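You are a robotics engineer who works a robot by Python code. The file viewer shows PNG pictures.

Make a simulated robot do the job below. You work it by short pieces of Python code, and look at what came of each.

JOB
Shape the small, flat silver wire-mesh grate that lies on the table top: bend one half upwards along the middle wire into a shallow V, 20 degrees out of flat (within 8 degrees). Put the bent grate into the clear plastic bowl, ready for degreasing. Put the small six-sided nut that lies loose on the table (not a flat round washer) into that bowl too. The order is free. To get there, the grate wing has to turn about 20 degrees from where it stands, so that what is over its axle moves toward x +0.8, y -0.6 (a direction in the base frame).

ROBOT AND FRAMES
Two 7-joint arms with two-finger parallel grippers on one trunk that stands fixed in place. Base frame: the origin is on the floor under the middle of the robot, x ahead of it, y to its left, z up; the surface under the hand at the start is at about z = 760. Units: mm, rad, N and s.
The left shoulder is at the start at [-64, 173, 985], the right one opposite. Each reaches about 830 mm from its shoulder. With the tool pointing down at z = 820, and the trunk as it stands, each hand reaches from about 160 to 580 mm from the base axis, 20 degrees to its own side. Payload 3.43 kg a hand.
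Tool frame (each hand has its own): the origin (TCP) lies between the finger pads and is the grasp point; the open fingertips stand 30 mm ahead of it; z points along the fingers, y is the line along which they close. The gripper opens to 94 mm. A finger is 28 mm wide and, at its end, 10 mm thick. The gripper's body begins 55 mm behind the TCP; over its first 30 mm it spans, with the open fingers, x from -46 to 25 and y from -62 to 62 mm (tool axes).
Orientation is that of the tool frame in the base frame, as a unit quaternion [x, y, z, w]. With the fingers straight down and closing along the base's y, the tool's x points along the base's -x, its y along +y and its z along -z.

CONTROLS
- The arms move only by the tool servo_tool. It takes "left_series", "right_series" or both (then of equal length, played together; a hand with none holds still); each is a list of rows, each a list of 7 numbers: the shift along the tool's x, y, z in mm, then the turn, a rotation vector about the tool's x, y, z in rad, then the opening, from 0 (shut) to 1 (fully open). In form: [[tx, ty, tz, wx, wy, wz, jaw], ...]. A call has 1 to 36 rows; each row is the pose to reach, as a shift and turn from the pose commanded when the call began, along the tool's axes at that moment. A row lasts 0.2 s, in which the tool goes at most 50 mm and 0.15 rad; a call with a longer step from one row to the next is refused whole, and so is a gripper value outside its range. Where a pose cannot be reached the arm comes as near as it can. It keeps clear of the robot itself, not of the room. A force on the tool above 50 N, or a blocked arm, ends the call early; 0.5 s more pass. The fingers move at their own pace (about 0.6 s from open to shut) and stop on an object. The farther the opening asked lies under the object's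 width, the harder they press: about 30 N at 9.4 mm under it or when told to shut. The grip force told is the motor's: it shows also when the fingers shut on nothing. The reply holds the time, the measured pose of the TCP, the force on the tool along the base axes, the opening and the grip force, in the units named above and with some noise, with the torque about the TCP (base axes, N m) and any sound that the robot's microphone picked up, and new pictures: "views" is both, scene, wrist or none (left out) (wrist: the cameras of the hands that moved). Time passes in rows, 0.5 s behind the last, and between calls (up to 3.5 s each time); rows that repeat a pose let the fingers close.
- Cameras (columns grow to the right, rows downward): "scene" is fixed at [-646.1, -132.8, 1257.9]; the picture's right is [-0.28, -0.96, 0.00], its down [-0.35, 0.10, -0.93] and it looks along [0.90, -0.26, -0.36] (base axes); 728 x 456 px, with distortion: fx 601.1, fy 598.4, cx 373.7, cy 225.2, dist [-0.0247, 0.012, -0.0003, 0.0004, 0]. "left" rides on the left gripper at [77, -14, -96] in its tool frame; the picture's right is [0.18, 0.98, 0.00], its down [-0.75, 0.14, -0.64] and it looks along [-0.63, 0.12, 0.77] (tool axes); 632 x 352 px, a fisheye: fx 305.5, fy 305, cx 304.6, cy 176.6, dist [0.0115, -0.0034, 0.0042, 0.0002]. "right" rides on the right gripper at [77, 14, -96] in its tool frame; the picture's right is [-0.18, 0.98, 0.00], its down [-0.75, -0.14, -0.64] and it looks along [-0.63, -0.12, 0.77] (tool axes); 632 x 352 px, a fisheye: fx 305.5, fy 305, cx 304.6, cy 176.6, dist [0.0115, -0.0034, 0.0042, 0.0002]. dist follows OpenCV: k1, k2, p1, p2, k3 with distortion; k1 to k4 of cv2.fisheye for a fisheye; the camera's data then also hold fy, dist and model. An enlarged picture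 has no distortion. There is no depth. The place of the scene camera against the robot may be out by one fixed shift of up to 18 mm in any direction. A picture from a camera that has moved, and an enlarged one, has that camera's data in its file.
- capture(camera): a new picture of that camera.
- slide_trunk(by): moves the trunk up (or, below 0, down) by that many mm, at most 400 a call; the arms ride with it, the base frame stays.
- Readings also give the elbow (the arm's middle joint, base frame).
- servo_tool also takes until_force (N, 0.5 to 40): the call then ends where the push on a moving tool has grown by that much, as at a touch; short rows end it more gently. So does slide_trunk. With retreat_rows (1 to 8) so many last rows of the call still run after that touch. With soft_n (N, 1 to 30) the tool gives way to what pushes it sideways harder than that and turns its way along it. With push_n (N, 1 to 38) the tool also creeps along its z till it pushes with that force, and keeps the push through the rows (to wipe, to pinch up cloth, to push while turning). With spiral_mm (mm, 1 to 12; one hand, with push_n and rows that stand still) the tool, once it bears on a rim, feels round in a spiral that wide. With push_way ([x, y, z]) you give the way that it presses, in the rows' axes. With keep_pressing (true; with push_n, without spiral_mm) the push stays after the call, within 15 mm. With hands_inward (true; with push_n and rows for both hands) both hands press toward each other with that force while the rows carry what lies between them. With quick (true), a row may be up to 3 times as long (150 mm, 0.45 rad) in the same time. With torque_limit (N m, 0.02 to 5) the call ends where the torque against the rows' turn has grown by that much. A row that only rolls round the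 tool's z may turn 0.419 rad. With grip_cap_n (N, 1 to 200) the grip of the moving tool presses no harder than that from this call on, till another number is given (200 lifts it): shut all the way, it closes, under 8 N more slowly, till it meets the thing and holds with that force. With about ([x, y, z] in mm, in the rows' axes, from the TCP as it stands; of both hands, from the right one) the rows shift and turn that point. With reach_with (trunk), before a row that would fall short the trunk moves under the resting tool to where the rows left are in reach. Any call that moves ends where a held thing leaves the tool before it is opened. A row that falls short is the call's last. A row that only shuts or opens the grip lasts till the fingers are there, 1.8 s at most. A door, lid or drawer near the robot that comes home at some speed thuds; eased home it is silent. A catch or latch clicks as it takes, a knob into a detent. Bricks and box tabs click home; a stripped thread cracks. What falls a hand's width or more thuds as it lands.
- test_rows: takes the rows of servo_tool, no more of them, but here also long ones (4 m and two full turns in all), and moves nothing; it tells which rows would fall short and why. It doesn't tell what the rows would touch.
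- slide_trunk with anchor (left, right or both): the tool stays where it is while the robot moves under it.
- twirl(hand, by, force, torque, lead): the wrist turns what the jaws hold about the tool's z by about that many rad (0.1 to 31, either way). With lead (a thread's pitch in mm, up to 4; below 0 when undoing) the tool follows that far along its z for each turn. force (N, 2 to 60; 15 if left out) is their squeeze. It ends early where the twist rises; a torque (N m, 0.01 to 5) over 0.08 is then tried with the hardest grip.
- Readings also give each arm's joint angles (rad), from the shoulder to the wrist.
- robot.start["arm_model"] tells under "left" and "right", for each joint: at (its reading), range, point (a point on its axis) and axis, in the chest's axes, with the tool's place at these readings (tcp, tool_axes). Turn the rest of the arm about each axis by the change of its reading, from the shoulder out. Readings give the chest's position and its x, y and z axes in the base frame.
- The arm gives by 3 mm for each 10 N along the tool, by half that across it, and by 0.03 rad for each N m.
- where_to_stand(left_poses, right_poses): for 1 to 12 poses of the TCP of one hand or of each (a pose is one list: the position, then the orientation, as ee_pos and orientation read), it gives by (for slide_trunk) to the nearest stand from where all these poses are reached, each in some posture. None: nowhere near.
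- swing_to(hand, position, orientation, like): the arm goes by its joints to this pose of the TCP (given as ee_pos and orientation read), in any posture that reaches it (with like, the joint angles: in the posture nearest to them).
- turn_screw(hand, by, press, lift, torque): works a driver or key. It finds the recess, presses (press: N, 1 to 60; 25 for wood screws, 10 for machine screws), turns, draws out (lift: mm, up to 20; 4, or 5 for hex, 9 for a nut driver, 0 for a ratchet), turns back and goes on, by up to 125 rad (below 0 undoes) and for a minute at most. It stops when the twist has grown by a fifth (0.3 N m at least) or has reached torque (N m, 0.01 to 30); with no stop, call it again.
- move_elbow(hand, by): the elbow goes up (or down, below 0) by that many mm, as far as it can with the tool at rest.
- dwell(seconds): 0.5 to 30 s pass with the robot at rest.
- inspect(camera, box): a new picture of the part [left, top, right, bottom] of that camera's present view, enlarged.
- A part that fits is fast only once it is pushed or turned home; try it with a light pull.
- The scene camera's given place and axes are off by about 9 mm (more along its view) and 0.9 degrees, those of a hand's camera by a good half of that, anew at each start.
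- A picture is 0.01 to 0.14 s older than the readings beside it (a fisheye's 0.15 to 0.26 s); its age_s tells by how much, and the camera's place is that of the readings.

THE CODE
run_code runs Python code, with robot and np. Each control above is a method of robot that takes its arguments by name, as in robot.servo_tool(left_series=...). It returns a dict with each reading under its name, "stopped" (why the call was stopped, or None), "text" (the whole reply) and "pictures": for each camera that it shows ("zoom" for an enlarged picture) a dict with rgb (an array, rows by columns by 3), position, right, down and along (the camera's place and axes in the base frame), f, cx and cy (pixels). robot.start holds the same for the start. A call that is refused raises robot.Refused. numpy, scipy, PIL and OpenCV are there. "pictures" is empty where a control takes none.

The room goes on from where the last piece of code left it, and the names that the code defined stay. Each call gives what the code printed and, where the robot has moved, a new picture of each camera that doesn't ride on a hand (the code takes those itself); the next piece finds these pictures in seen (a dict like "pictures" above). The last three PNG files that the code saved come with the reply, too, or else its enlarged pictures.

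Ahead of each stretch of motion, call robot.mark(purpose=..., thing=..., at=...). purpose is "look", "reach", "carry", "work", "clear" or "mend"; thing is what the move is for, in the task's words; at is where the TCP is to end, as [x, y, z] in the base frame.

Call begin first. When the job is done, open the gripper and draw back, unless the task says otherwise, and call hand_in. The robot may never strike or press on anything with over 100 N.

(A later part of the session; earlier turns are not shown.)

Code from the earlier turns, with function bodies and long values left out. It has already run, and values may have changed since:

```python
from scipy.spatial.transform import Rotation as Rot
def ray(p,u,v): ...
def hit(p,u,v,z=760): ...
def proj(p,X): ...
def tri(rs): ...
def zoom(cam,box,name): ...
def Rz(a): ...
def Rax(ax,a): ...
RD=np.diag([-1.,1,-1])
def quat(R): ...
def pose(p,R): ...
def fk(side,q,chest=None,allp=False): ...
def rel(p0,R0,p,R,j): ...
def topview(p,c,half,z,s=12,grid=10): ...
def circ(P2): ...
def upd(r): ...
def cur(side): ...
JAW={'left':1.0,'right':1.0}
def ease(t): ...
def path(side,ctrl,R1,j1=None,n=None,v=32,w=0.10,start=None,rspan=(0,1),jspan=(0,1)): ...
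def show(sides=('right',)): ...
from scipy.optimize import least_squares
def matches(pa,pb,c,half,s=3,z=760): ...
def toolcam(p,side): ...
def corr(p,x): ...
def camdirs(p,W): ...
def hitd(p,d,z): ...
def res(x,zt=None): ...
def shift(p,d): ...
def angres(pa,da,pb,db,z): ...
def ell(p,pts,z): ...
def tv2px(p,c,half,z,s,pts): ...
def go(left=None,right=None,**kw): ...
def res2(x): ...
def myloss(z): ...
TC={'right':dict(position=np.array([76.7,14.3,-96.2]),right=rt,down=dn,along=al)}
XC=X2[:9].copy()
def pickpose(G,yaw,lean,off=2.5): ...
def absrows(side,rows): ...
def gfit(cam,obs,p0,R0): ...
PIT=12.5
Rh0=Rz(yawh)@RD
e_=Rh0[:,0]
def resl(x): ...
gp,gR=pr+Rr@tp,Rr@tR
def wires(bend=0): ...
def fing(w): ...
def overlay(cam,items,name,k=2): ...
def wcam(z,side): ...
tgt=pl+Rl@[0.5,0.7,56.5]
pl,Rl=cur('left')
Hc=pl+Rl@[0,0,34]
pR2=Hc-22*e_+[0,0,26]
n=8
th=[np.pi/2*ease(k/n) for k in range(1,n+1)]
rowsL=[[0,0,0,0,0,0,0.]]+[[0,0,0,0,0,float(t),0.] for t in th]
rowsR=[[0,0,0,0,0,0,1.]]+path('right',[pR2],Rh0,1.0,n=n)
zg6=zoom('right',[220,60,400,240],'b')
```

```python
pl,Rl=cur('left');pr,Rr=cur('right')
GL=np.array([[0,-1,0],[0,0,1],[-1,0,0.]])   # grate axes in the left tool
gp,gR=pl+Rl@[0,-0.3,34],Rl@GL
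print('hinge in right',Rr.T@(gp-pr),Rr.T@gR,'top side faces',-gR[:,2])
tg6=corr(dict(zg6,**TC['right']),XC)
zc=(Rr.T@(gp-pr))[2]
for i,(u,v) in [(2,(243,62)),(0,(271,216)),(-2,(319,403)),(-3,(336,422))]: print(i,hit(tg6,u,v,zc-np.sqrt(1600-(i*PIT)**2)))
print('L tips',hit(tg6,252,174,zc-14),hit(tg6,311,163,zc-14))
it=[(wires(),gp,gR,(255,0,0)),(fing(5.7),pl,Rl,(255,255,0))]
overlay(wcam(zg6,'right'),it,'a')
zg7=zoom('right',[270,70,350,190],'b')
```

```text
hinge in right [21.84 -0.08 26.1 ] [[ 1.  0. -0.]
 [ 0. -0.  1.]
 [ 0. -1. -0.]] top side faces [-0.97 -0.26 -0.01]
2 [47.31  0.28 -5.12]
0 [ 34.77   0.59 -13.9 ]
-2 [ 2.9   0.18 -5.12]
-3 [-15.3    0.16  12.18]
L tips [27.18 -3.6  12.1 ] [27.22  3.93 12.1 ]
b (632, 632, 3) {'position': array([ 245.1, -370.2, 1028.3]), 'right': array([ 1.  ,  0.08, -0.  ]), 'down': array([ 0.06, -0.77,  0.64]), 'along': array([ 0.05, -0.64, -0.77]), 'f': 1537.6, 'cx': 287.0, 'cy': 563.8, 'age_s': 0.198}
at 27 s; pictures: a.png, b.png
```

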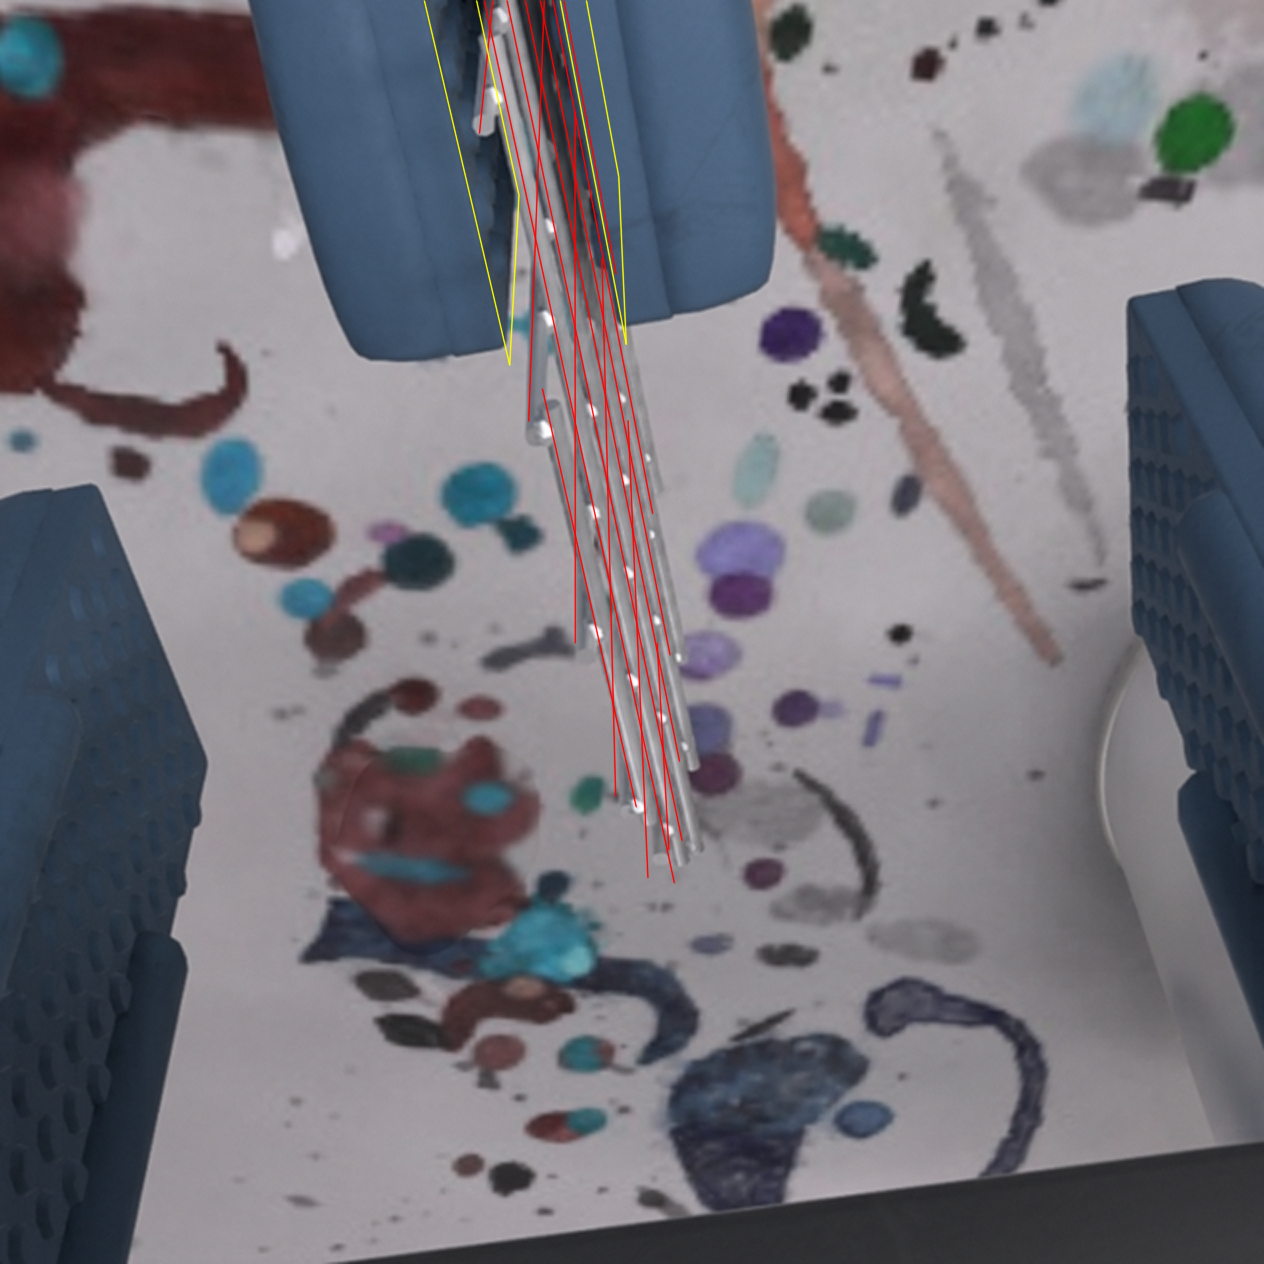

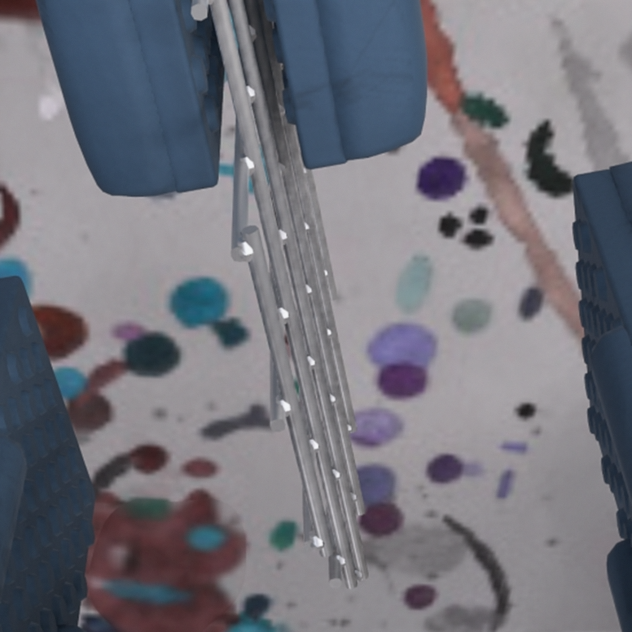

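```python
pr,Rr=cur('right')
robot.mark(purpose='reach',thing='other half of the grate',at=[float(x) for x in pr])
r=go(right=[[0.6,0.7,0,0,0,0,0.2],[0.6,0.7,0,0,0,0,0.0]],grip_cap_n=200)
show(['left'])
zg6=zoom('right',[270,70,350,190],'b')
zl=zoom('left',[220,20,400,200],'c')
zs=zoom('scene',[335,165,455,250],'a')
```

```text
t 28.3 stopped None ["right joints allow a turn about the tool's z of: [2.094, -3.665]"]
right [252.5, -446.5, 932.7] [0.607, 0.794, 0.001, -0.002] F [0.8, -0.8, -0.7] M [-0.04, 0.02, 0.01] w 5.3 29.7 q [0.307, 0.038, -0.279, 1.782, -0.22, 1.007, 0.78] el [25.9, -304.0, 1267.1]
left [236.6, -392.5, 905.9] [0.43, 0.562, -0.429, 0.562] F [0.3, -0.5, 0.0] M [-0.02, 0.0, 0.07] w 5.7 30.2 q [-0.536, 1.189, 0.482, 1.759, -0.471, -0.846, -0.55] el [212.9, 43.5, 1087.0]
b (632, 632, 3) {'position': array([ 246.9, -369.1, 1028. ]), 'right': array([ 1.  ,  0.08, -0.  ]), 'down': array([ 0.06, -0.77,  0.64]), 'along': array([ 0.05, -0.64, -0.77]), 'f': 1537.6, 'cx': 287.0, 'cy': 563.8, 'age_s': 0.21}
c (632, 632, 3) {'position': array([ 198.1, -301.9,  830.1]), 'right': array([ 0.95,  0.26, -0.18]), 'down': array([-0.03,  0.65,  0.76]), 'along': array([ 0.31, -0.71,  0.63]), 'f': 948.7, 'cx': 295.7, 'cy': 554.5, 'age_s': 0.168}
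a (453, 728, 3) {'position': array([-646.1, -132.8, 1257.9]), 'right': array([-0.28, -0.96,  0.  ]), 'down': array([-0.35,  0.1 , -0.93]), 'along': array([ 0.9 , -0.26, -0.36]), 'f': 3189.6, 'cx': 250.6, 'cy': 320.9, 'age_s': 0.08}
at 28 s; pictures: scene, b.png, c.png, a.png
```

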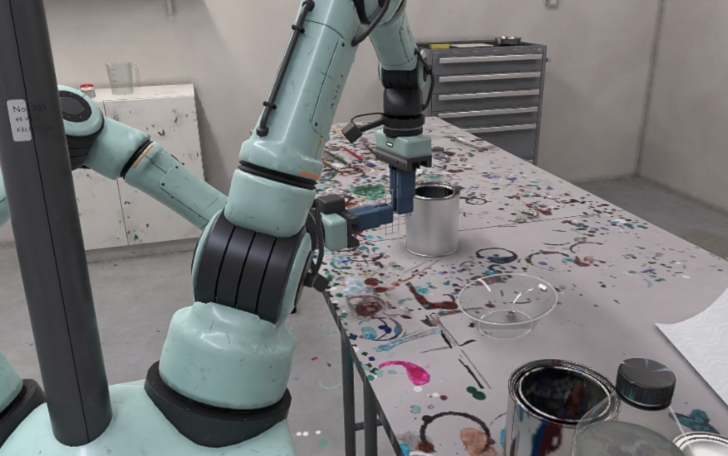

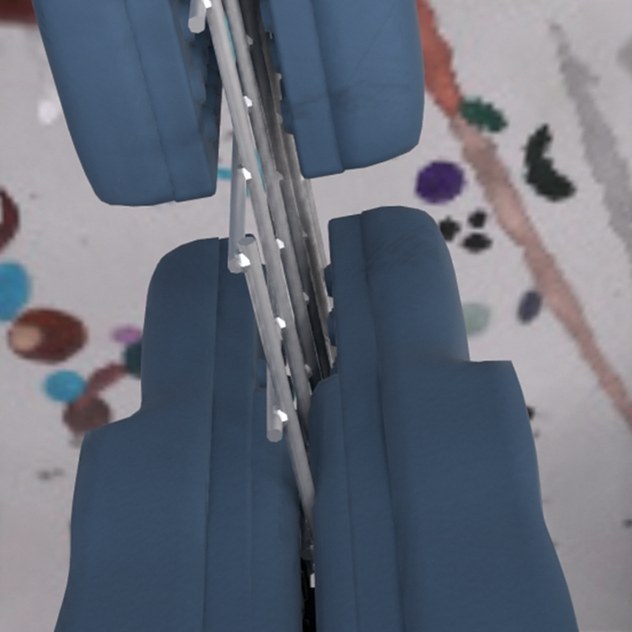

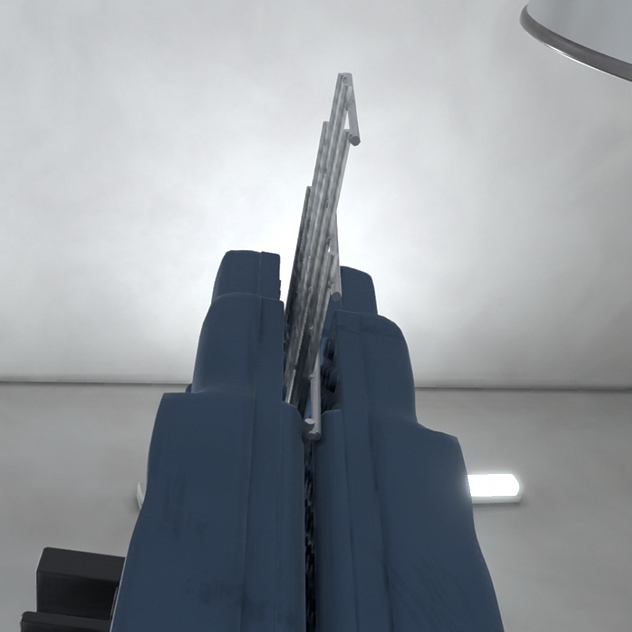

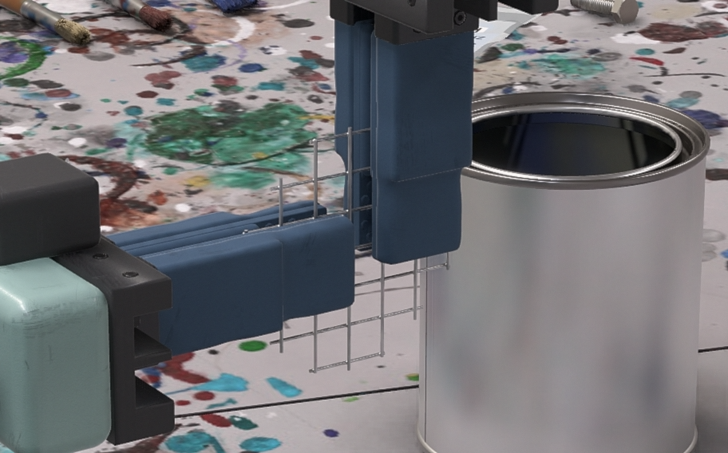

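```python
def bendrows(deg,n,c=np.array([22.,0,0])):
    o=[]
    for k in range(1,n+1):
        a=np.radians(deg)*ease(k/n);t=c-Rot.from_rotvec([0,0,a]).apply(c);o.append([float(t[0]),float(t[1]),0,0,0,float(a),0.])
    return o
rows=bendrows(22,8)
pr,Rr=cur('right');Rr_flat=Rr.copy()
robot.mark(purpose='work',thing='wire-mesh grate',at=[float(x) for x in pr+Rr@rows[-1][:3]])
r=go(right=rows)
show(['left'])
zg6=zoom('right',[250,20,370,190],'b')
zl=zoom('left',[220,20,400,200],'c')
zs=zoom('scene',[335,165,455,250],'a')
```

```text
t 30.3 stopped None ["right joints allow a turn about the tool's z of: [1.745, -4.014]"]
right [243.7, -448.3, 932.6] [0.743, 0.669, 0.0, 0.0] F [-2.9, -1.0, 0.3] M [-0.07, -0.24, 0.43] w 5.8 30.3 q [0.307, 0.017, -0.293, 1.81, -0.223, 0.995, 1.141] el [16.4, -304.3, 1270.6]
left [237.4, -393.9, 906.8] [0.431, 0.562, -0.433, 0.557] F [2.7, 0.6, 0.4] M [-0.02, 0.29, -0.3] w 5.9 30.4 q [-0.529, 1.189, 0.485, 1.756, -0.483, -0.831, -0.536] el [215.7, 41.4, 1085.2]
b (632, 632, 3) {'position': array([ 267. , -373.9, 1028. ]), 'right': array([ 0.96, -0.29,  0.  ]), 'down': array([-0.22, -0.74,  0.64]), 'along': array([-0.18, -0.61, -0.77]), 'f': 1025.8, 'cx': 295.2, 'cy': 586.0, 'age_s': 0.192}
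c (632, 632, 3) {'position': array([ 199.4, -302.3,  828.9]), 'right': array([ 0.95,  0.25, -0.19]), 'down': array([-0.02,  0.66,  0.76]), 'along': array([ 0.31, -0.71,  0.63]), 'f': 948.7, 'cx': 295.7, 'cy': 554.5, 'age_s': 0.183}
a (453, 728, 3) {'position': array([-646.1, -132.8, 1257.9]), 'right': array([-0.28, -0.96,  0.  ]), 'down': array([-0.35,  0.1 , -0.93]), 'along': array([ 0.9 , -0.26, -0.36]), 'f': 3189.6, 'cx': 250.6, 'cy': 320.9, 'age_s': 0.095}
at 30 s; pictures: scene, b.png, c.png, a.png
```

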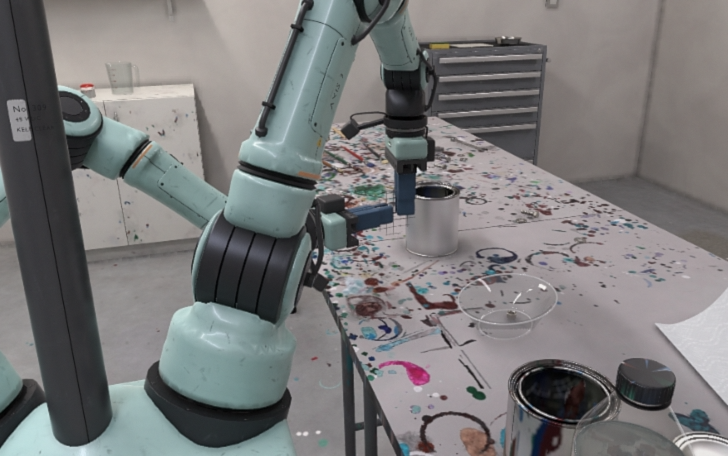

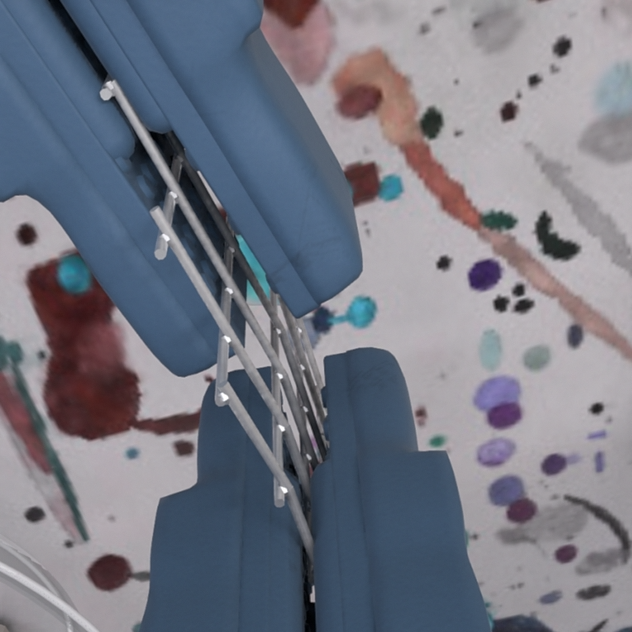

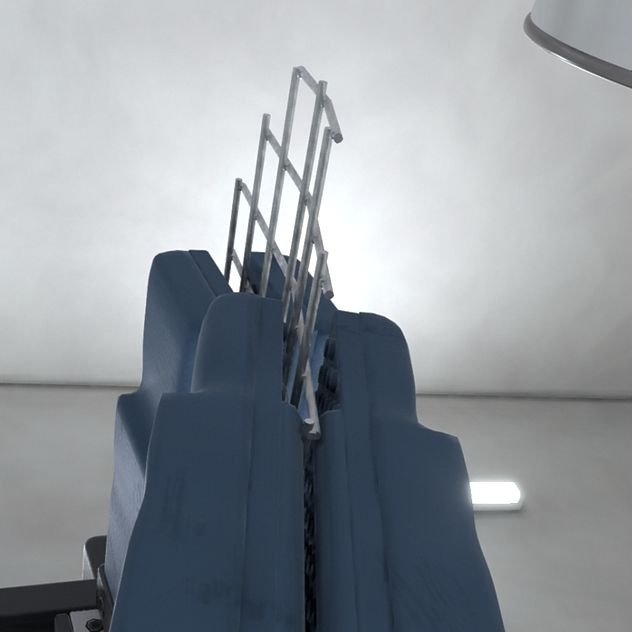

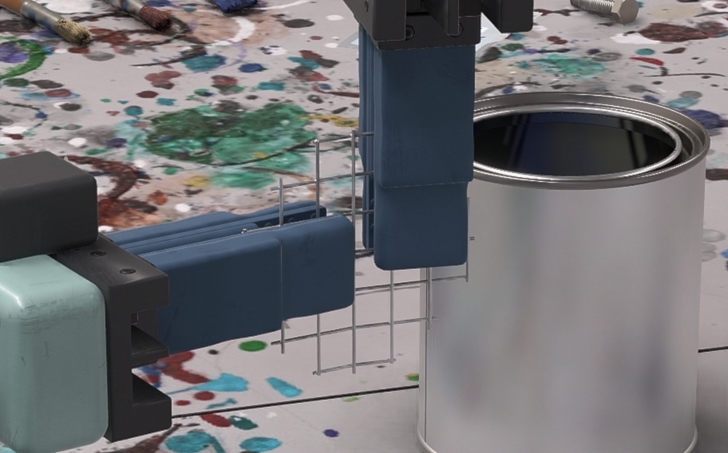

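```python
Lw=lambda i:np.sqrt(1600-(i*PIT)**2)
def E(i,s): return [i*PIT,s*Lw(i),0]      # end of a wire parallel to the hinge
def C_(j,s): return [s*Lw(j),j*PIT,0.9]   # end of a cross wire
def Xg(i,j): return [i*PIT,j*PIT,0.4]
def bfit(views,p0,R0,b0=15):
    def f(x):
        R=R0@Rot.from_rotvec(x[3:6]).as_matrix();B=Rot.from_rotvec([0,np.radians(x[6]),0]).as_matrix();o=[]
        for k,(cam,ob) in enumerate(views):
            Pm=np.array([B@np.array(m) if m[0]>0 else m for m,_ in ob]);U=np.array([u for _,u in ob],float)
            d=x[7+3*(k-1):10+3*(k-1)] if k else 0
            o+=list((proj(cam,p0+x[:3]+d+Pm@R.T)-U).ravel())
        return np.r_[o,x[7:]/2]
    s=least_squares(f,np.r_[np.zeros(6),b0,np.zeros(3*len(views)-3)])
    cov=np.linalg.inv(s.jac.T@s.jac)*max(s.fun.std(),1)**2
    return p0+s.x[:3],R0@Rot.from_rotvec(s.x[3:6]).as_matrix(),s.x[6],np.sqrt(cov[6,6]),s.fun.std()
obL=[(E(1,-1),(338,138)),(E(0,-1),(324,84)),(E(-1,-1),(297,69)),(E(-2,-1),(267,116)),(E(-3,-1),(239,180)),(E(2,-1),(329,295)),(E(3,-1),(316,436)),(C_(-2,1),(324,255))]
obR=[(E(3,1),(106,95)),(E(2,1),(160,253)),(E(1,1),(221,401)),(E(0,1),(280,501)),(C_(2,1),(156,212)),(C_(1,1),(112,85))]
cl,cr=wcam(zl,'left'),wcam(zg6,'right')
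a=bfit([(cl,obL)],gp,gR);print(a[2:])
a=bfit([(cl,obL),(cr,obR)],gp,gR);print(a[2:])
pl,Rl=cur('left');pr,Rr=cur('right')
print('hands',np.degrees(np.arccos(-Rl[:,2]@Rr[:,0])),'hinge in right',Rr.T@(a[0]-pr))
overlay(cl,[(wires(a[2]),a[0],a[1],(255,0,0))],'a')
```

```text
(np.float64(24.063669997428622), np.float64(24.07459602286164), np.float64(21.34256518880453))
(np.float64(10.205171469353754), np.float64(5.845742875576679), np.float64(16.64092835931315))
hands 20.655677502587036 hinge in right [15.52 -0.44 24.62]
at 30 s; pictures: a.png
```

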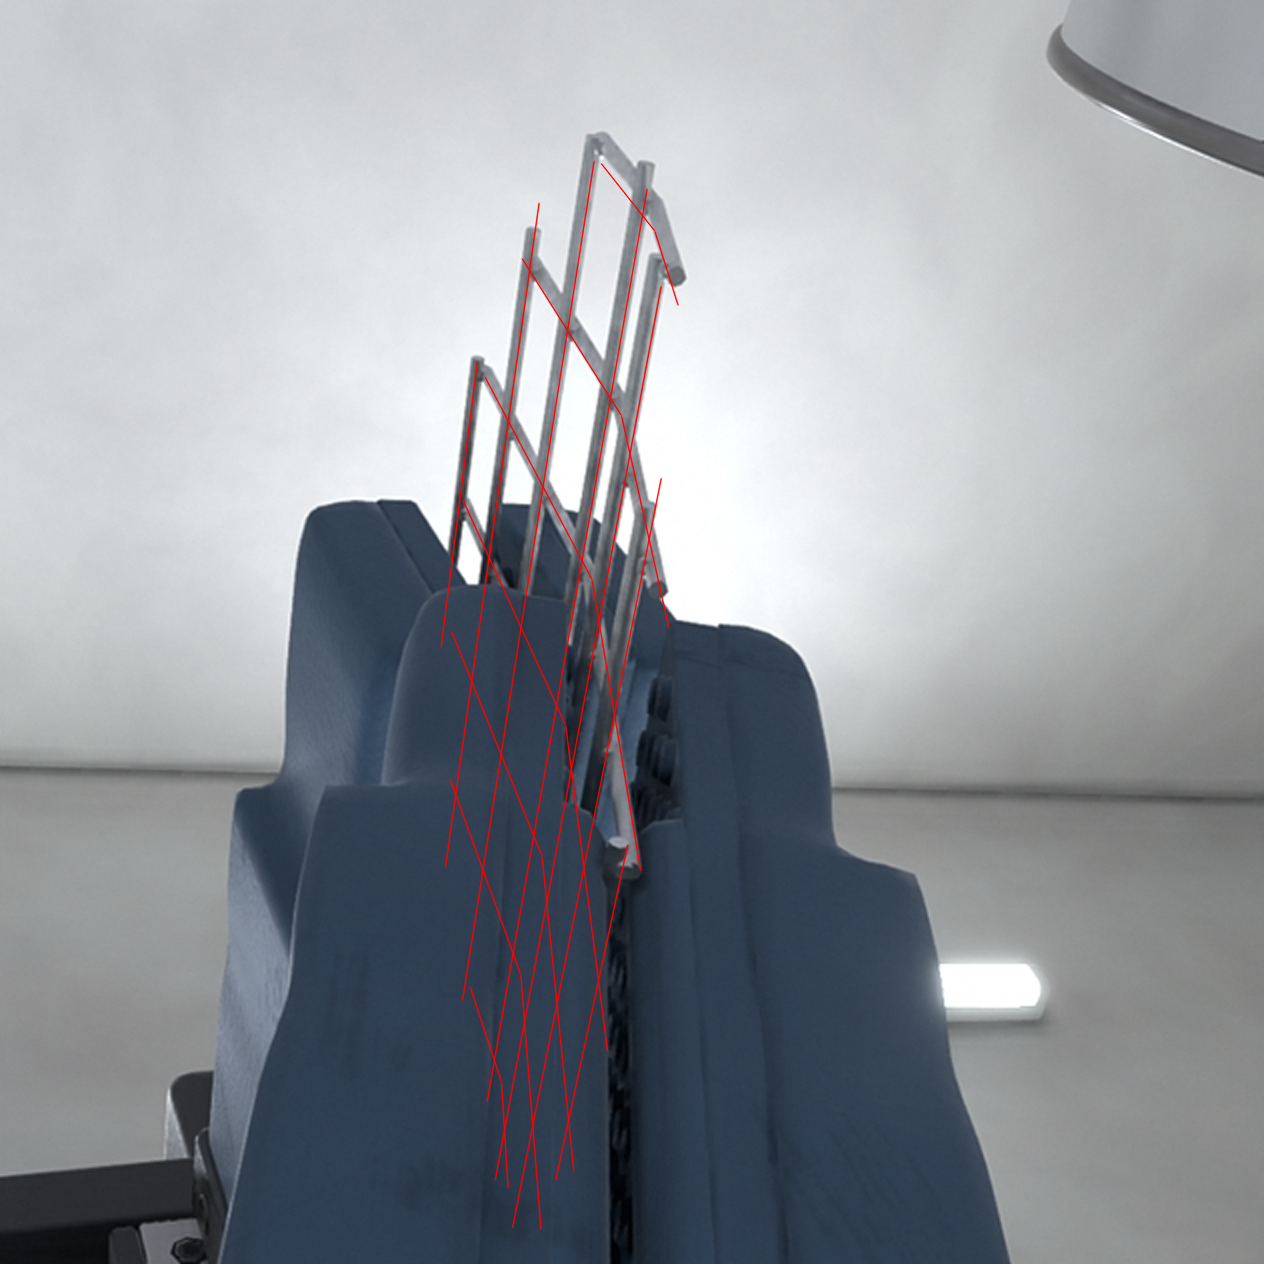

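```python
obL=[(E(1,-1),(328,129)),(C_(-3,1),(338,138)),(E(0,-1),(323,83)),(E(-1,-1),(296,68)),(E(-2,-1),(267,115)),(E(-3,-1),(239,179)),(C_(-2,1),(329,295)),(E(3,-1),(309,422)),(C_(-1,1),(315,436)),(E(2,-1),(324,253))]
a=bfit([(cl,obL)],gp,gR);print(a[2:])
a=bfit([(cl,obL),(cr,obR)],gp,gR);print(a[2:])
print('hinge in right',Rr.T@(a[0]-pr),'in left',Rl.T@(a[0]-pl),'\n',Rr.T@a[1])
overlay(cl,[(wires(a[2]),a[0],a[1],(255,0,0))],'a')
```

```text
(np.float64(14.919067758285651), np.float64(7.513221891067764), np.float64(7.183183961230773))
(np.float64(9.248850862389563), np.float64(2.6803816784920835), np.float64(8.080938480434078))
hinge in right [19.18 -2.66 26.26] in left [ 0.34 -3.39 35.34] 
 [[ 0.99  0.01  0.13]
 [-0.13  0.02  0.99]
 [ 0.   -1.    0.02]]
at 30 s; pictures: a.png
```

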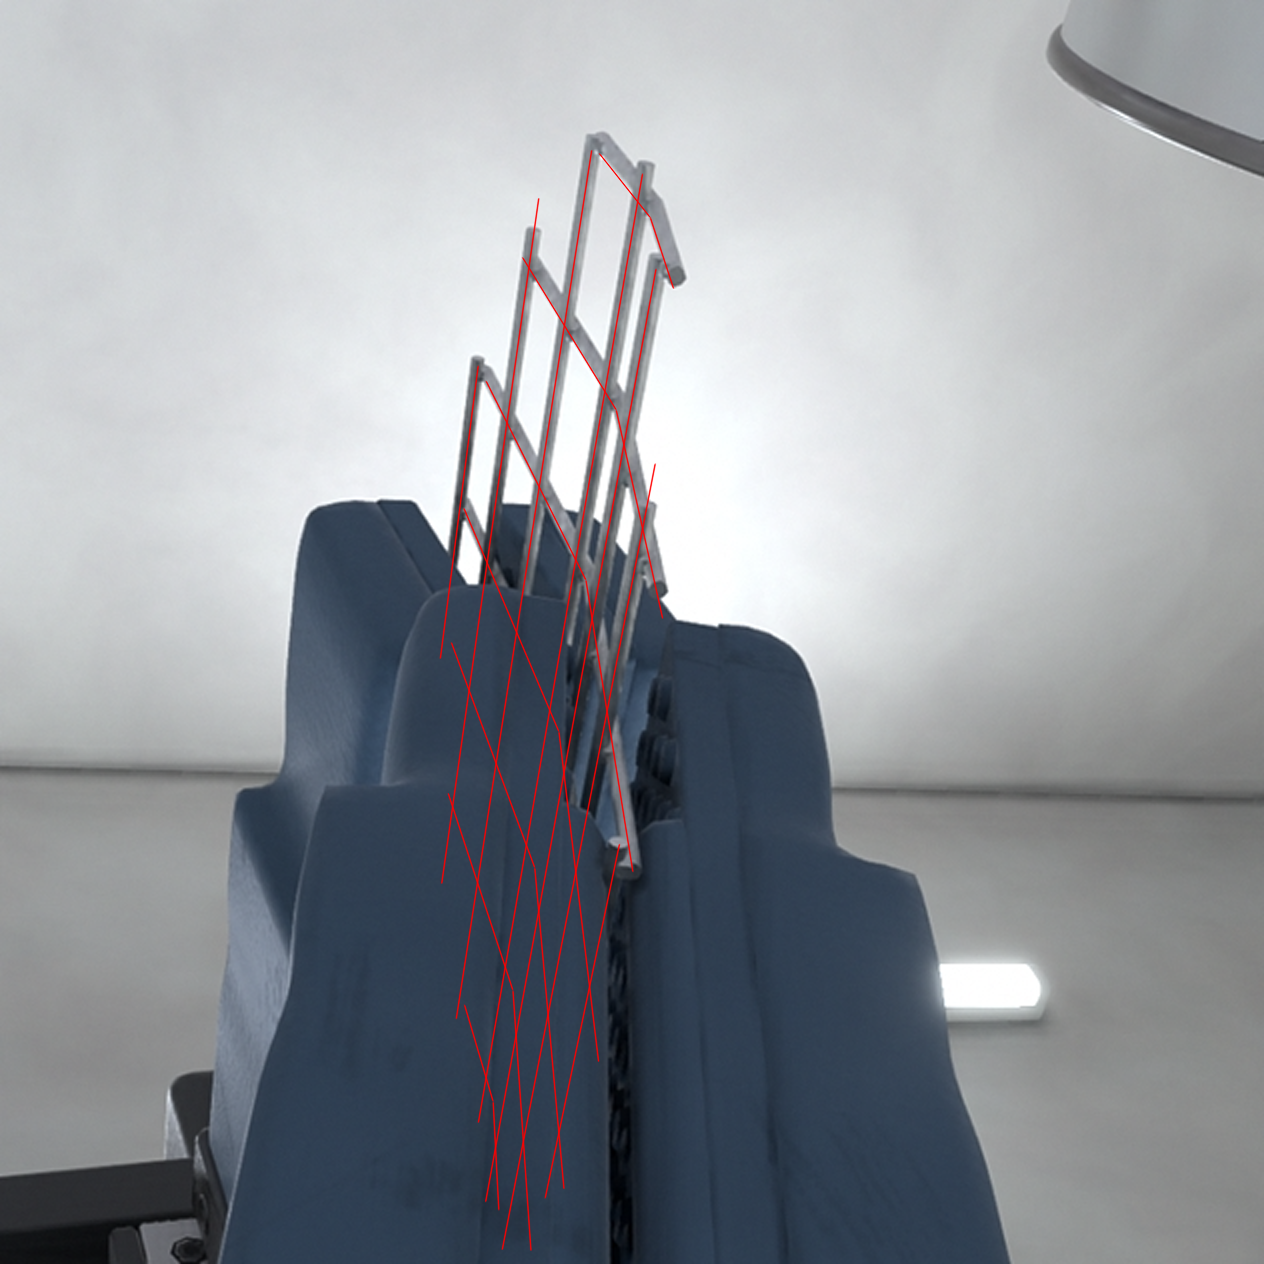

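```python
Lw=lambda i:{0:40,1:38.4,2:28.4,3:13.6}[abs(i)]
def wires(bend=0):
    W=[];B=Rot.from_rotvec([0,np.radians(bend),0]).as_matrix()
    for i in range(-3,4):
        L=Lw(i)
        a=np.array([[i*PIT,-L,0],[i*PIT,L,0.]]);W.append(a@B.T if i>0 else a)
        W.append(np.array([[0,i*PIT,.9],[-L,i*PIT,.9]]));W.append(np.array([[0,i*PIT,.9],[L,i*PIT,.9]])@B.T)
    return W
obL=[(E(1,-1),(328,129)),(C_(-3,1),(338,138)),(E(0,-1),(323,83)),(E(-1,-1),(296,68)),(E(-2,-1),(267,115)),(E(-3,-1),(239,179)),(C_(-2,1),(329,295)),(E(3,-1),(309,422)),(C_(-1,1),(315,436)),(E(2,-1),(321,253))]
obR=[(E(3,1),(106,95)),(E(2,1),(160,253)),(E(1,1),(221,401)),(E(0,1),(280,501)),(C_(2,1),(156,212)),(C_(1,1),(112,85))]
a=bfit([(cl,obL)],gp,gR);print(a[2:])
a=bfit([(cl,obL),(cr,obR)],gp,gR);print(a[2:])
print('hinge in right',Rr.T@(a[0]-pr),'in left',Rl.T@(a[0]-pl),'\n',Rr.T@a[1])
overlay(cl,[(wires(a[2]),a[0],a[1],(255,0,0))],'a')
```

```text
(np.float64(10.90223546952258), np.float64(1.3369331247922642), np.float64(0.9701931969014651))
(np.float64(9.408676714995089), np.float64(0.434481363483074), np.float64(1.3089412084790377))
hinge in right [19.09 -2.67 26.73] in left [ 0.81 -3.43 35.43] 
 [[ 0.99  0.    0.12]
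 [-0.12  0.02  0.99]
 [-0.   -1.    0.02]]
at 30 s; pictures: a.png
```

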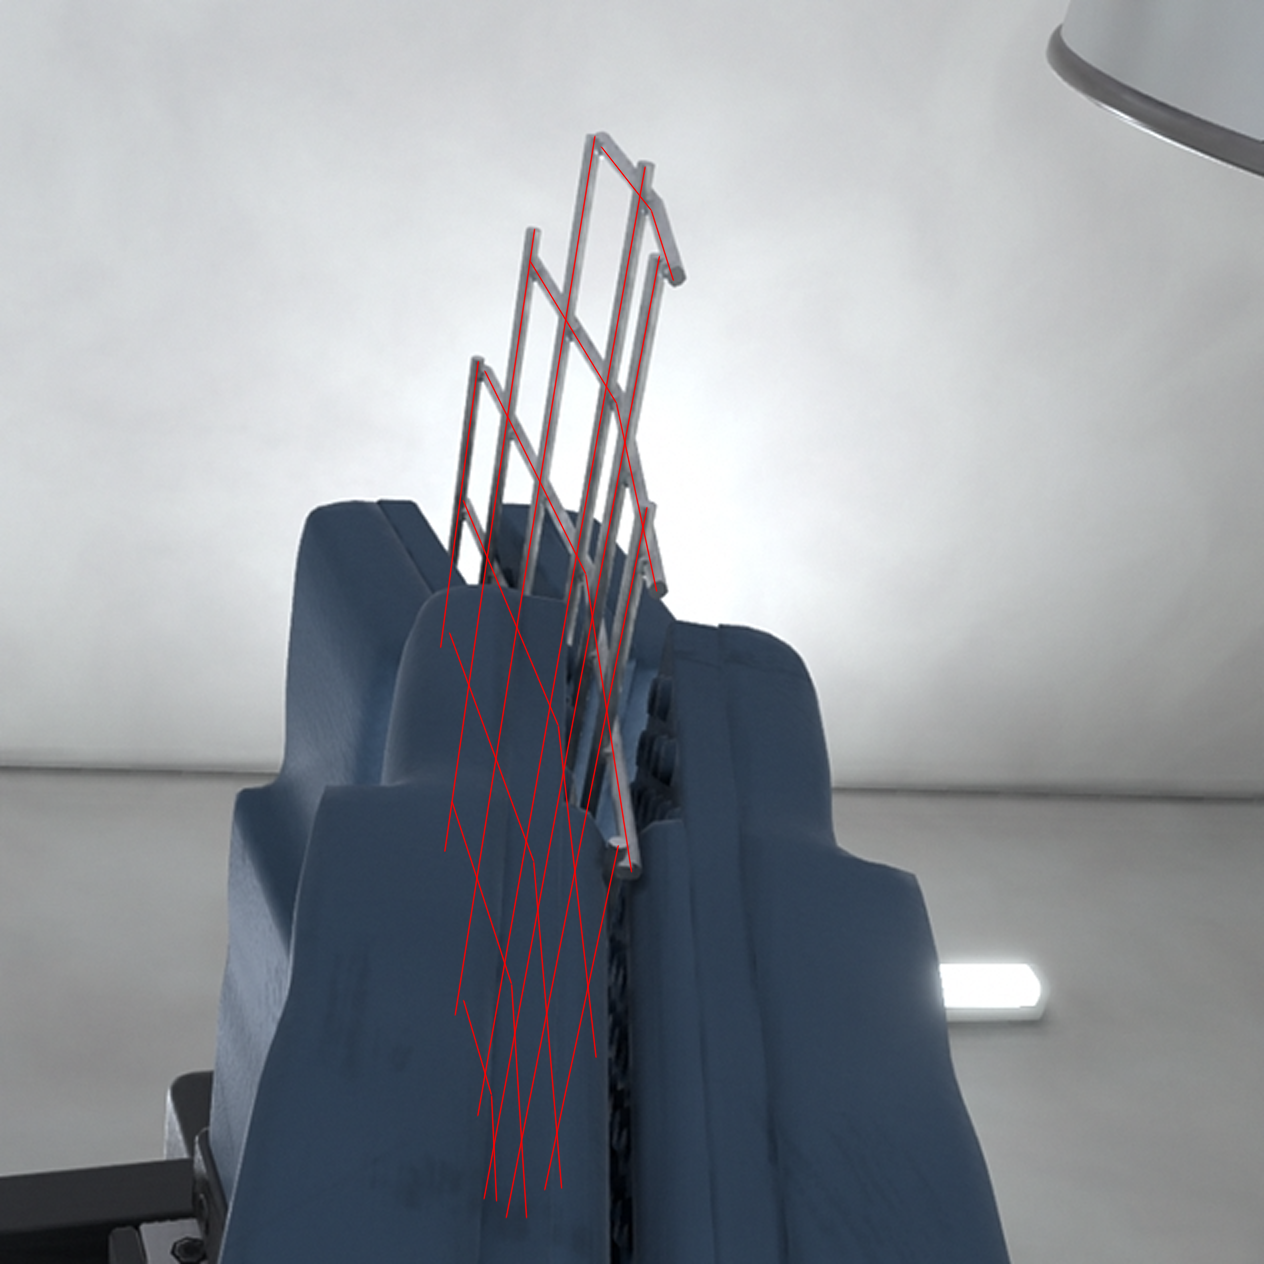

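```python
gp,gR=a[0],a[1]
rows=bendrows(12,6,np.array([20.3,-2.2,0]))
robot.mark(purpose='work',thing='wire-mesh grate',at=[float(x) for x in pr+Rr@rows[-1][:3]])
r=go(right=rows)
show(['left'])
zg6=zoom('right',[230,20,370,190],'b')
zl=zoom('left',[220,20,400,200],'c')
zs=zoom('scene',[335,165,455,250],'a')
```

```text
t 31.9 stopped None ["right joints allow a turn about the tool's z of: [1.571, -4.363]"]
right [238.1, -446.8, 932.4] [0.81, 0.587, -0.001, 0.003] F [-1.2, -2.9, -0.1] M [-0.15, -0.23, 0.42] w 5.8 29.8 q [0.304, 0.0, -0.297, 1.831, -0.232, 0.986, 1.354] el [7.9, -303.8, 1270.3]
left [235.6, -392.0, 906.7] [0.433, 0.56, -0.434, 0.557] F [1.6, 3.1, 2.4] M [-0.1, 0.27, -0.36] w 5.9 30.3 q [-0.529, 1.187, 0.487, 1.758, -0.487, -0.834, -0.536] el [215.7, 41.4, 1085.2]
b (632, 632, 3) {'position': array([ 275.7, -377.3, 1029.3]), 'right': array([ 0.88, -0.48,  0.  ]), 'down': array([-0.37, -0.67,  0.64]), 'along': array([-0.31, -0.57, -0.76]), 'f': 1020.6, 'cx': 333.6, 'cy': 586.2, 'age_s': 0.219}
c (632, 632, 3) {'position': array([ 197.7, -302.3,  830.6]), 'right': array([ 0.95,  0.25, -0.19]), 'down': array([-0.02,  0.66,  0.75]), 'along': array([ 0.31, -0.71,  0.63]), 'f': 948.7, 'cx': 295.7, 'cy': 554.5, 'age_s': 0.176}
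a (453, 728, 3) {'position': array([-646.1, -132.8, 1257.9]), 'right': array([-0.28, -0.96,  0.  ]), 'down': array([-0.35,  0.1 , -0.93]), 'along': array([ 0.9 , -0.26, -0.36]), 'f': 3189.6, 'cx': 250.6, 'cy': 320.9, 'age_s': 0.088}
at 32 s; pictures: scene, b.png, c.png, a.png
```

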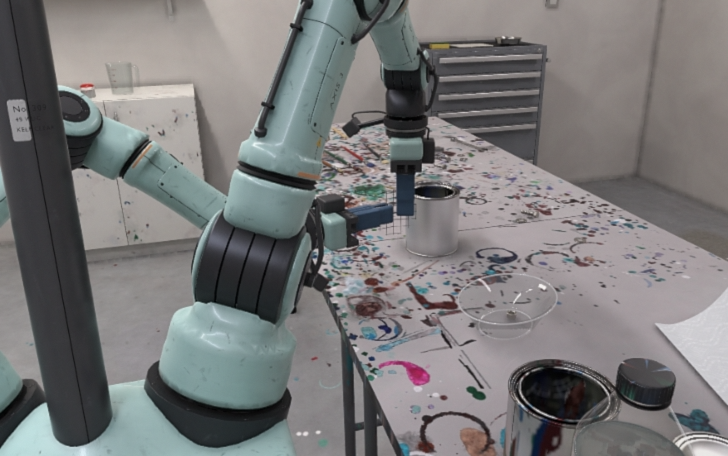

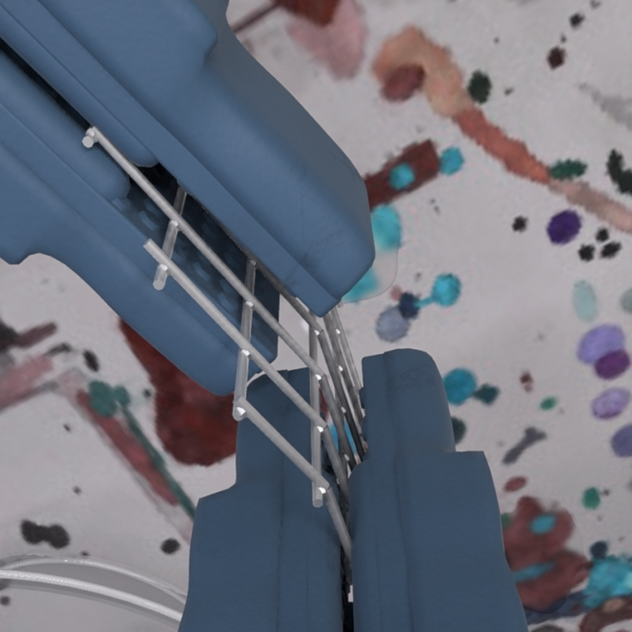

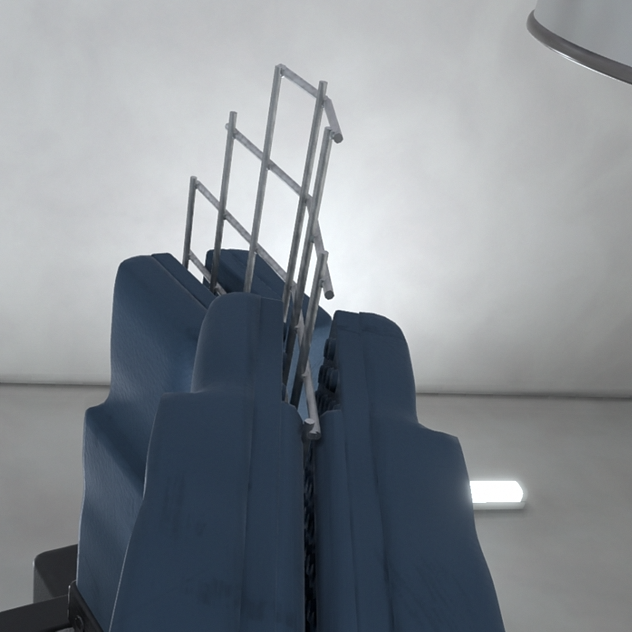

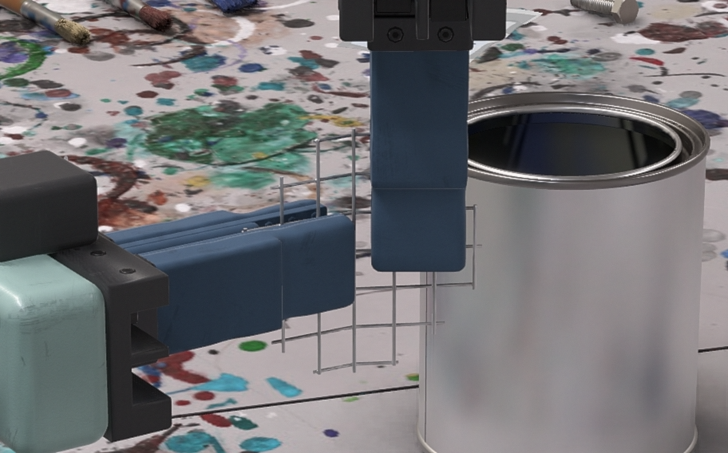

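```python
obL=[(E(1,-1),(328,129)),(C_(-3,1),(338,138)),(E(0,-1),(323,83)),(E(-1,-1),(278,67)),(E(-2,-1),(233,113)),(E(-3,-1),(193,177)),(C_(-2,1),(329,295)),(E(3,-1),(309,422)),(C_(-1,1),(315,436)),(E(2,-1),(321,253)),(C_(-2,-1),(227,125))]
obR=[(E(3,1),(88,142)),(E(2,1),(158,285)),(E(1,1),(239,414)),(E(0,1),(317,502)),(C_(2,1),(148,245)),(C_(1,1),(92,131))]
cl,cr=wcam(zl,'left'),wcam(zg6,'right')
a=bfit([(cl,obL)],gp,gR);print(a[2:])
a=bfit([(cl,obL),(cr,obR)],gp,gR);print(a[2:])
pl,Rl=cur('left');pr,Rr=cur('right')
print('hands',np.degrees(np.arccos(-Rl[:,2]@Rr[:,0])),'hinge in right',Rr.T@(a[0]-pr),'in left',Rl.T@(a[0]-pl),'\n',Rr.T@a[1])
```

```text
(np.float64(23.11414092459608), np.float64(1.3561582112670616), np.float64(1.0574045042599323))
(np.float64(22.124836883493163), np.float64(0.4128842113311891), np.float64(1.2607115964077928))
hands 32.50582284840899 hinge in right [19.56 -3.18 26.44] in left [ 0.77 -3.34 35.67] 
 [[ 0.99 -0.    0.11]
 [-0.11  0.02  0.99]
 [-0.   -1.    0.02]]
at 32 s; pictures: none, as the robot has not moved
```

```python
gp,gR=a[0],a[1]
rows=bendrows(-8,3,np.array([20.3,-2.2,0]))
robot.mark(purpose='work',thing='wire-mesh grate',at=[float(x) for x in pr+Rr@rows[-1][:3]])
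r=go(right=rows)
show(['left'])
zg6=zoom('right',[230,20,370,190],'b')
zl=zoom('left',[220,20,400,200],'c')
```

```text
t 32.9 stopped None ["right joints allow a turn about the tool's z of: [1.745, -4.189]"]
right [243.4, -447.3, 932.3] [0.771, 0.637, -0.001, -0.001] F [-1.0, -2.3, 0.1] M [-0.01, -0.01, 0.02] w 5.7 29.3 q [0.304, 0.016, -0.295, 1.813, -0.227, 0.997, 1.23] el [14.2, -303.6, 1270.7]
left [235.4, -392.5, 906.3] [0.43, 0.561, -0.429, 0.562] F [-0.7, 3.2, 1.6] M [-0.08, 0.03, 0.01] w 5.6 29.6 q [-0.536, 1.189, 0.482, 1.759, -0.471, -0.848, -0.55] el [213.8, 43.0, 1086.2]
b (632, 632, 3) {'position': array([ 271.5, -374.9, 1028.2]), 'right': array([ 0.93, -0.37,  0.  ]), 'down': array([-0.28, -0.71,  0.64]), 'along': array([-0.23, -0.6 , -0.77]), 'f': 1020.6, 'cx': 333.6, 'cy': 586.2, 'age_s': 0.215}
c (632, 632, 3) {'position': array([ 197.3, -302.7,  828.8]), 'right': array([ 0.95,  0.26, -0.18]), 'down': array([-0.03,  0.66,  0.75]), 'along': array([ 0.31, -0.71,  0.63]), 'f': 948.7, 'cx': 295.7, 'cy': 554.5, 'age_s': 0.172}
at 33 s; pictures: scene, b.png, c.png
```

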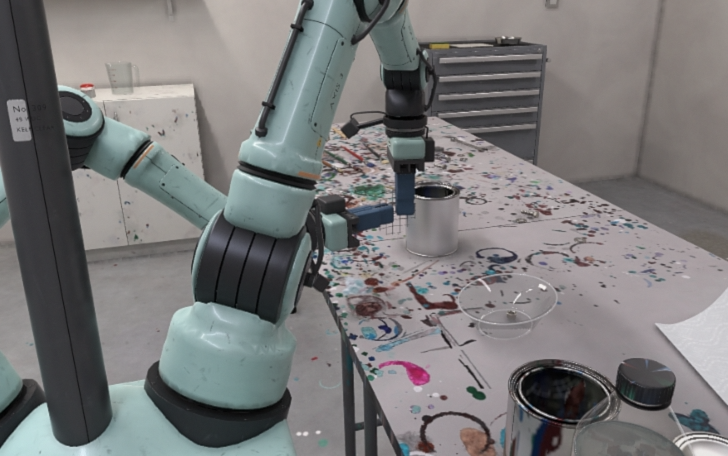

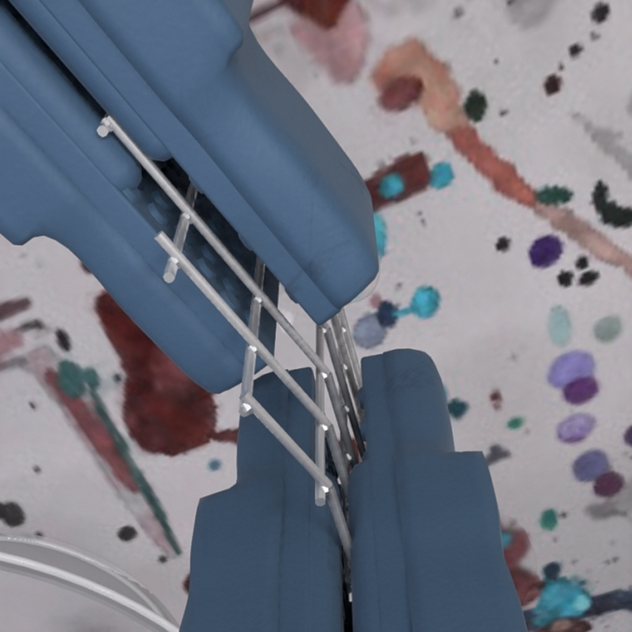

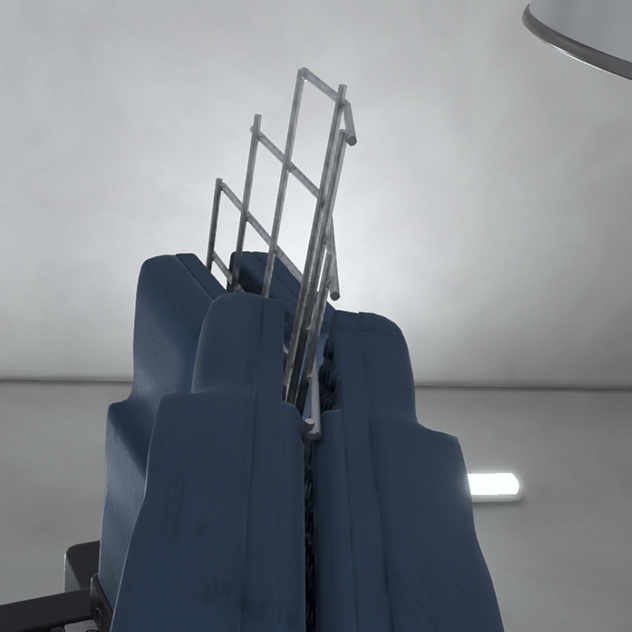

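```python
obL=[(E(1,-1),(342,132)),(C_(-3,1),(352,141)),(E(0,-1),(343,86)),(E(-1,-1),(302,70)),(E(-2,-1),(258,116)),(E(-3,-1),(219,179)),(C_(-2,1),(335,296)),(E(3,-1),(309,422)),(C_(-1,1),(315,436)),(E(2,-1),(329,254)),(C_(-2,-1),(253,128))]
obR=[(E(3,1),(102,132)),(E(2,1),(169,277)),(E(1,1),(245,411)),(E(0,1),(321,501)),(C_(2,1),(161,236)),(C_(1,1),(107,120))]
cl,cr=wcam(zl,'left'),wcam(zg6,'right')
a=bfit([(cl,obL)],gp,gR);print(a[2:])
a=bfit([(cl,obL),(cr,obR)],gp,gR);print(a[2:])
pl,Rl=cur('left');pr,Rr=cur('right')
print('hands',np.degrees(np.arccos(-Rl[:,2]@Rr[:,0])),'hinge in right',Rr.T@(a[0]-pr),'\n',Rr.T@a[1])
BEND=a[2];GT=(np.array([21.,-1.5,26.3]),Rr.T@a[1])
BC=np.array([80.7,-557.1]);u_min=np.array([np.cos(np.radians(31.5)),np.sin(np.radians(31.5)),0]);u_maj=np.cross([0,0,1],u_min)
ZF=763.3;ZR=811
ss=np.linspace(0,1,40);tt=np.linspace(0,2*np.pi,240)
WALL=np.array([[*(BC+(36.7+s*32)*np.cos(t)*u_min[:2]+(48+s*38.8)*np.sin(t)*u_maj[:2]),ZF+s*(ZR-ZF)] for s in ss for t in tt])
from scipy.spatial import cKDTree
KW=cKDTree(WALL);NUT=np.array([93.5,-574.6,ZF+4])
def box(x0,x1,y0,y1,z0,z1,d=2.5):
    g=np.array(np.meshgrid(*[np.linspace(a,b,int(abs(b-a)/d)+2) for a,b in((x0,x1),(y0,y1),(z0,z1))])).reshape(3,-1).T;return g
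def handpts(w):
    o=[box(-46,25,-54,54,-85,-55,4)]
    for s in(1,-1):o+=[box(-14,14,s*w/2,s*(w/2+11),5,30),box(-16,16,s*w/2,s*(w/2+16),-55,5)]
    return np.vstack(o)
GP=np.vstack([np.linspace(s[0],s[1],25) for s in wires(BEND)])@GT[1].T+GT[0]
def clear(Pt,p,R):
    W=p+Pt@R.T;dn=np.hypot(np.maximum(np.linalg.norm(W[:,:2]-NUT[:2],axis=1)-8.2,0),np.maximum(W[:,2]-ZF-8.4,0))
    return np.array([KW.query(W)[0].min(),W[:,2].min()-ZF,dn.min()])
for phi in [40,45,50]:
    Rb=Rz(-58.5)@RD;Rpl=Rb@Rot.from_rotvec([np.radians(90-phi),0,0]).as_matrix()
    low=np.r_[BC,ZF+2.5]-31*u_min+2*u_maj
    ppl=low-Rpl@(GT[0]+GT[1]@E(0,-1))
    print(phi,ppl,Rpl[:,2],'top',-(Rpl@GT[1])[:,2],'grate',clear(GP,ppl,Rpl),[(w,clear(handpts(w),ppl,Rpl)) for w in(6,20,30)],robot.test_rows(right_series=[rel(pr,Rr,ppl+[20,10,60],Rpl,0),rel(pr,Rr,ppl,Rpl,0)])['text'])
```

```text
(np.float64(23.615071963335392), np.float64(1.364004343902007), np.float64(1.0697483890870603))
(np.float64(23.553796617138676), np.float64(0.399158582970693), np.float64(1.2292982883947556))
hands 26.047083220662262 hinge in right [19.71 -2.7  26.8 ] 
 [[ 1.    0.    0.05]
 [-0.05  0.02  1.  ]
 [-0.   -1.    0.02]]
40 [ 108.69 -562.23  806.75] [-0.65 -0.4  -0.64] top [-0.51 -0.37  0.78] grate [6.06 2.5  9.81] [(6, array([ 4.61, 13.44,  5.04])), (20, array([0.28, 8.08, 1.4 ])), (30, array([0.3 , 4.25, 1.15]))] every row is in reach
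45 [ 105.47 -564.2   811.14] [-0.6  -0.37 -0.71] top [-0.57 -0.4   0.72] grate [ 5.57  2.5  11.75] [(6, array([12.85, 16.73,  8.33])), (20, array([ 6.15, 11.78,  3.55])), (30, array([1.53, 8.24, 3.32]))] every row is in reach
50 [ 101.95 -566.36  815.19] [-0.55 -0.34 -0.77] top [-0.62 -0.43  0.65] grate [ 5.07  2.5  13.59] [(6, array([20.8 , 19.91, 11.51])), (20, array([14.16, 15.41,  7.01])), (30, array([ 9.34, 12.19,  5.47]))] every row is in reach
at 33 s; pictures: scene
```

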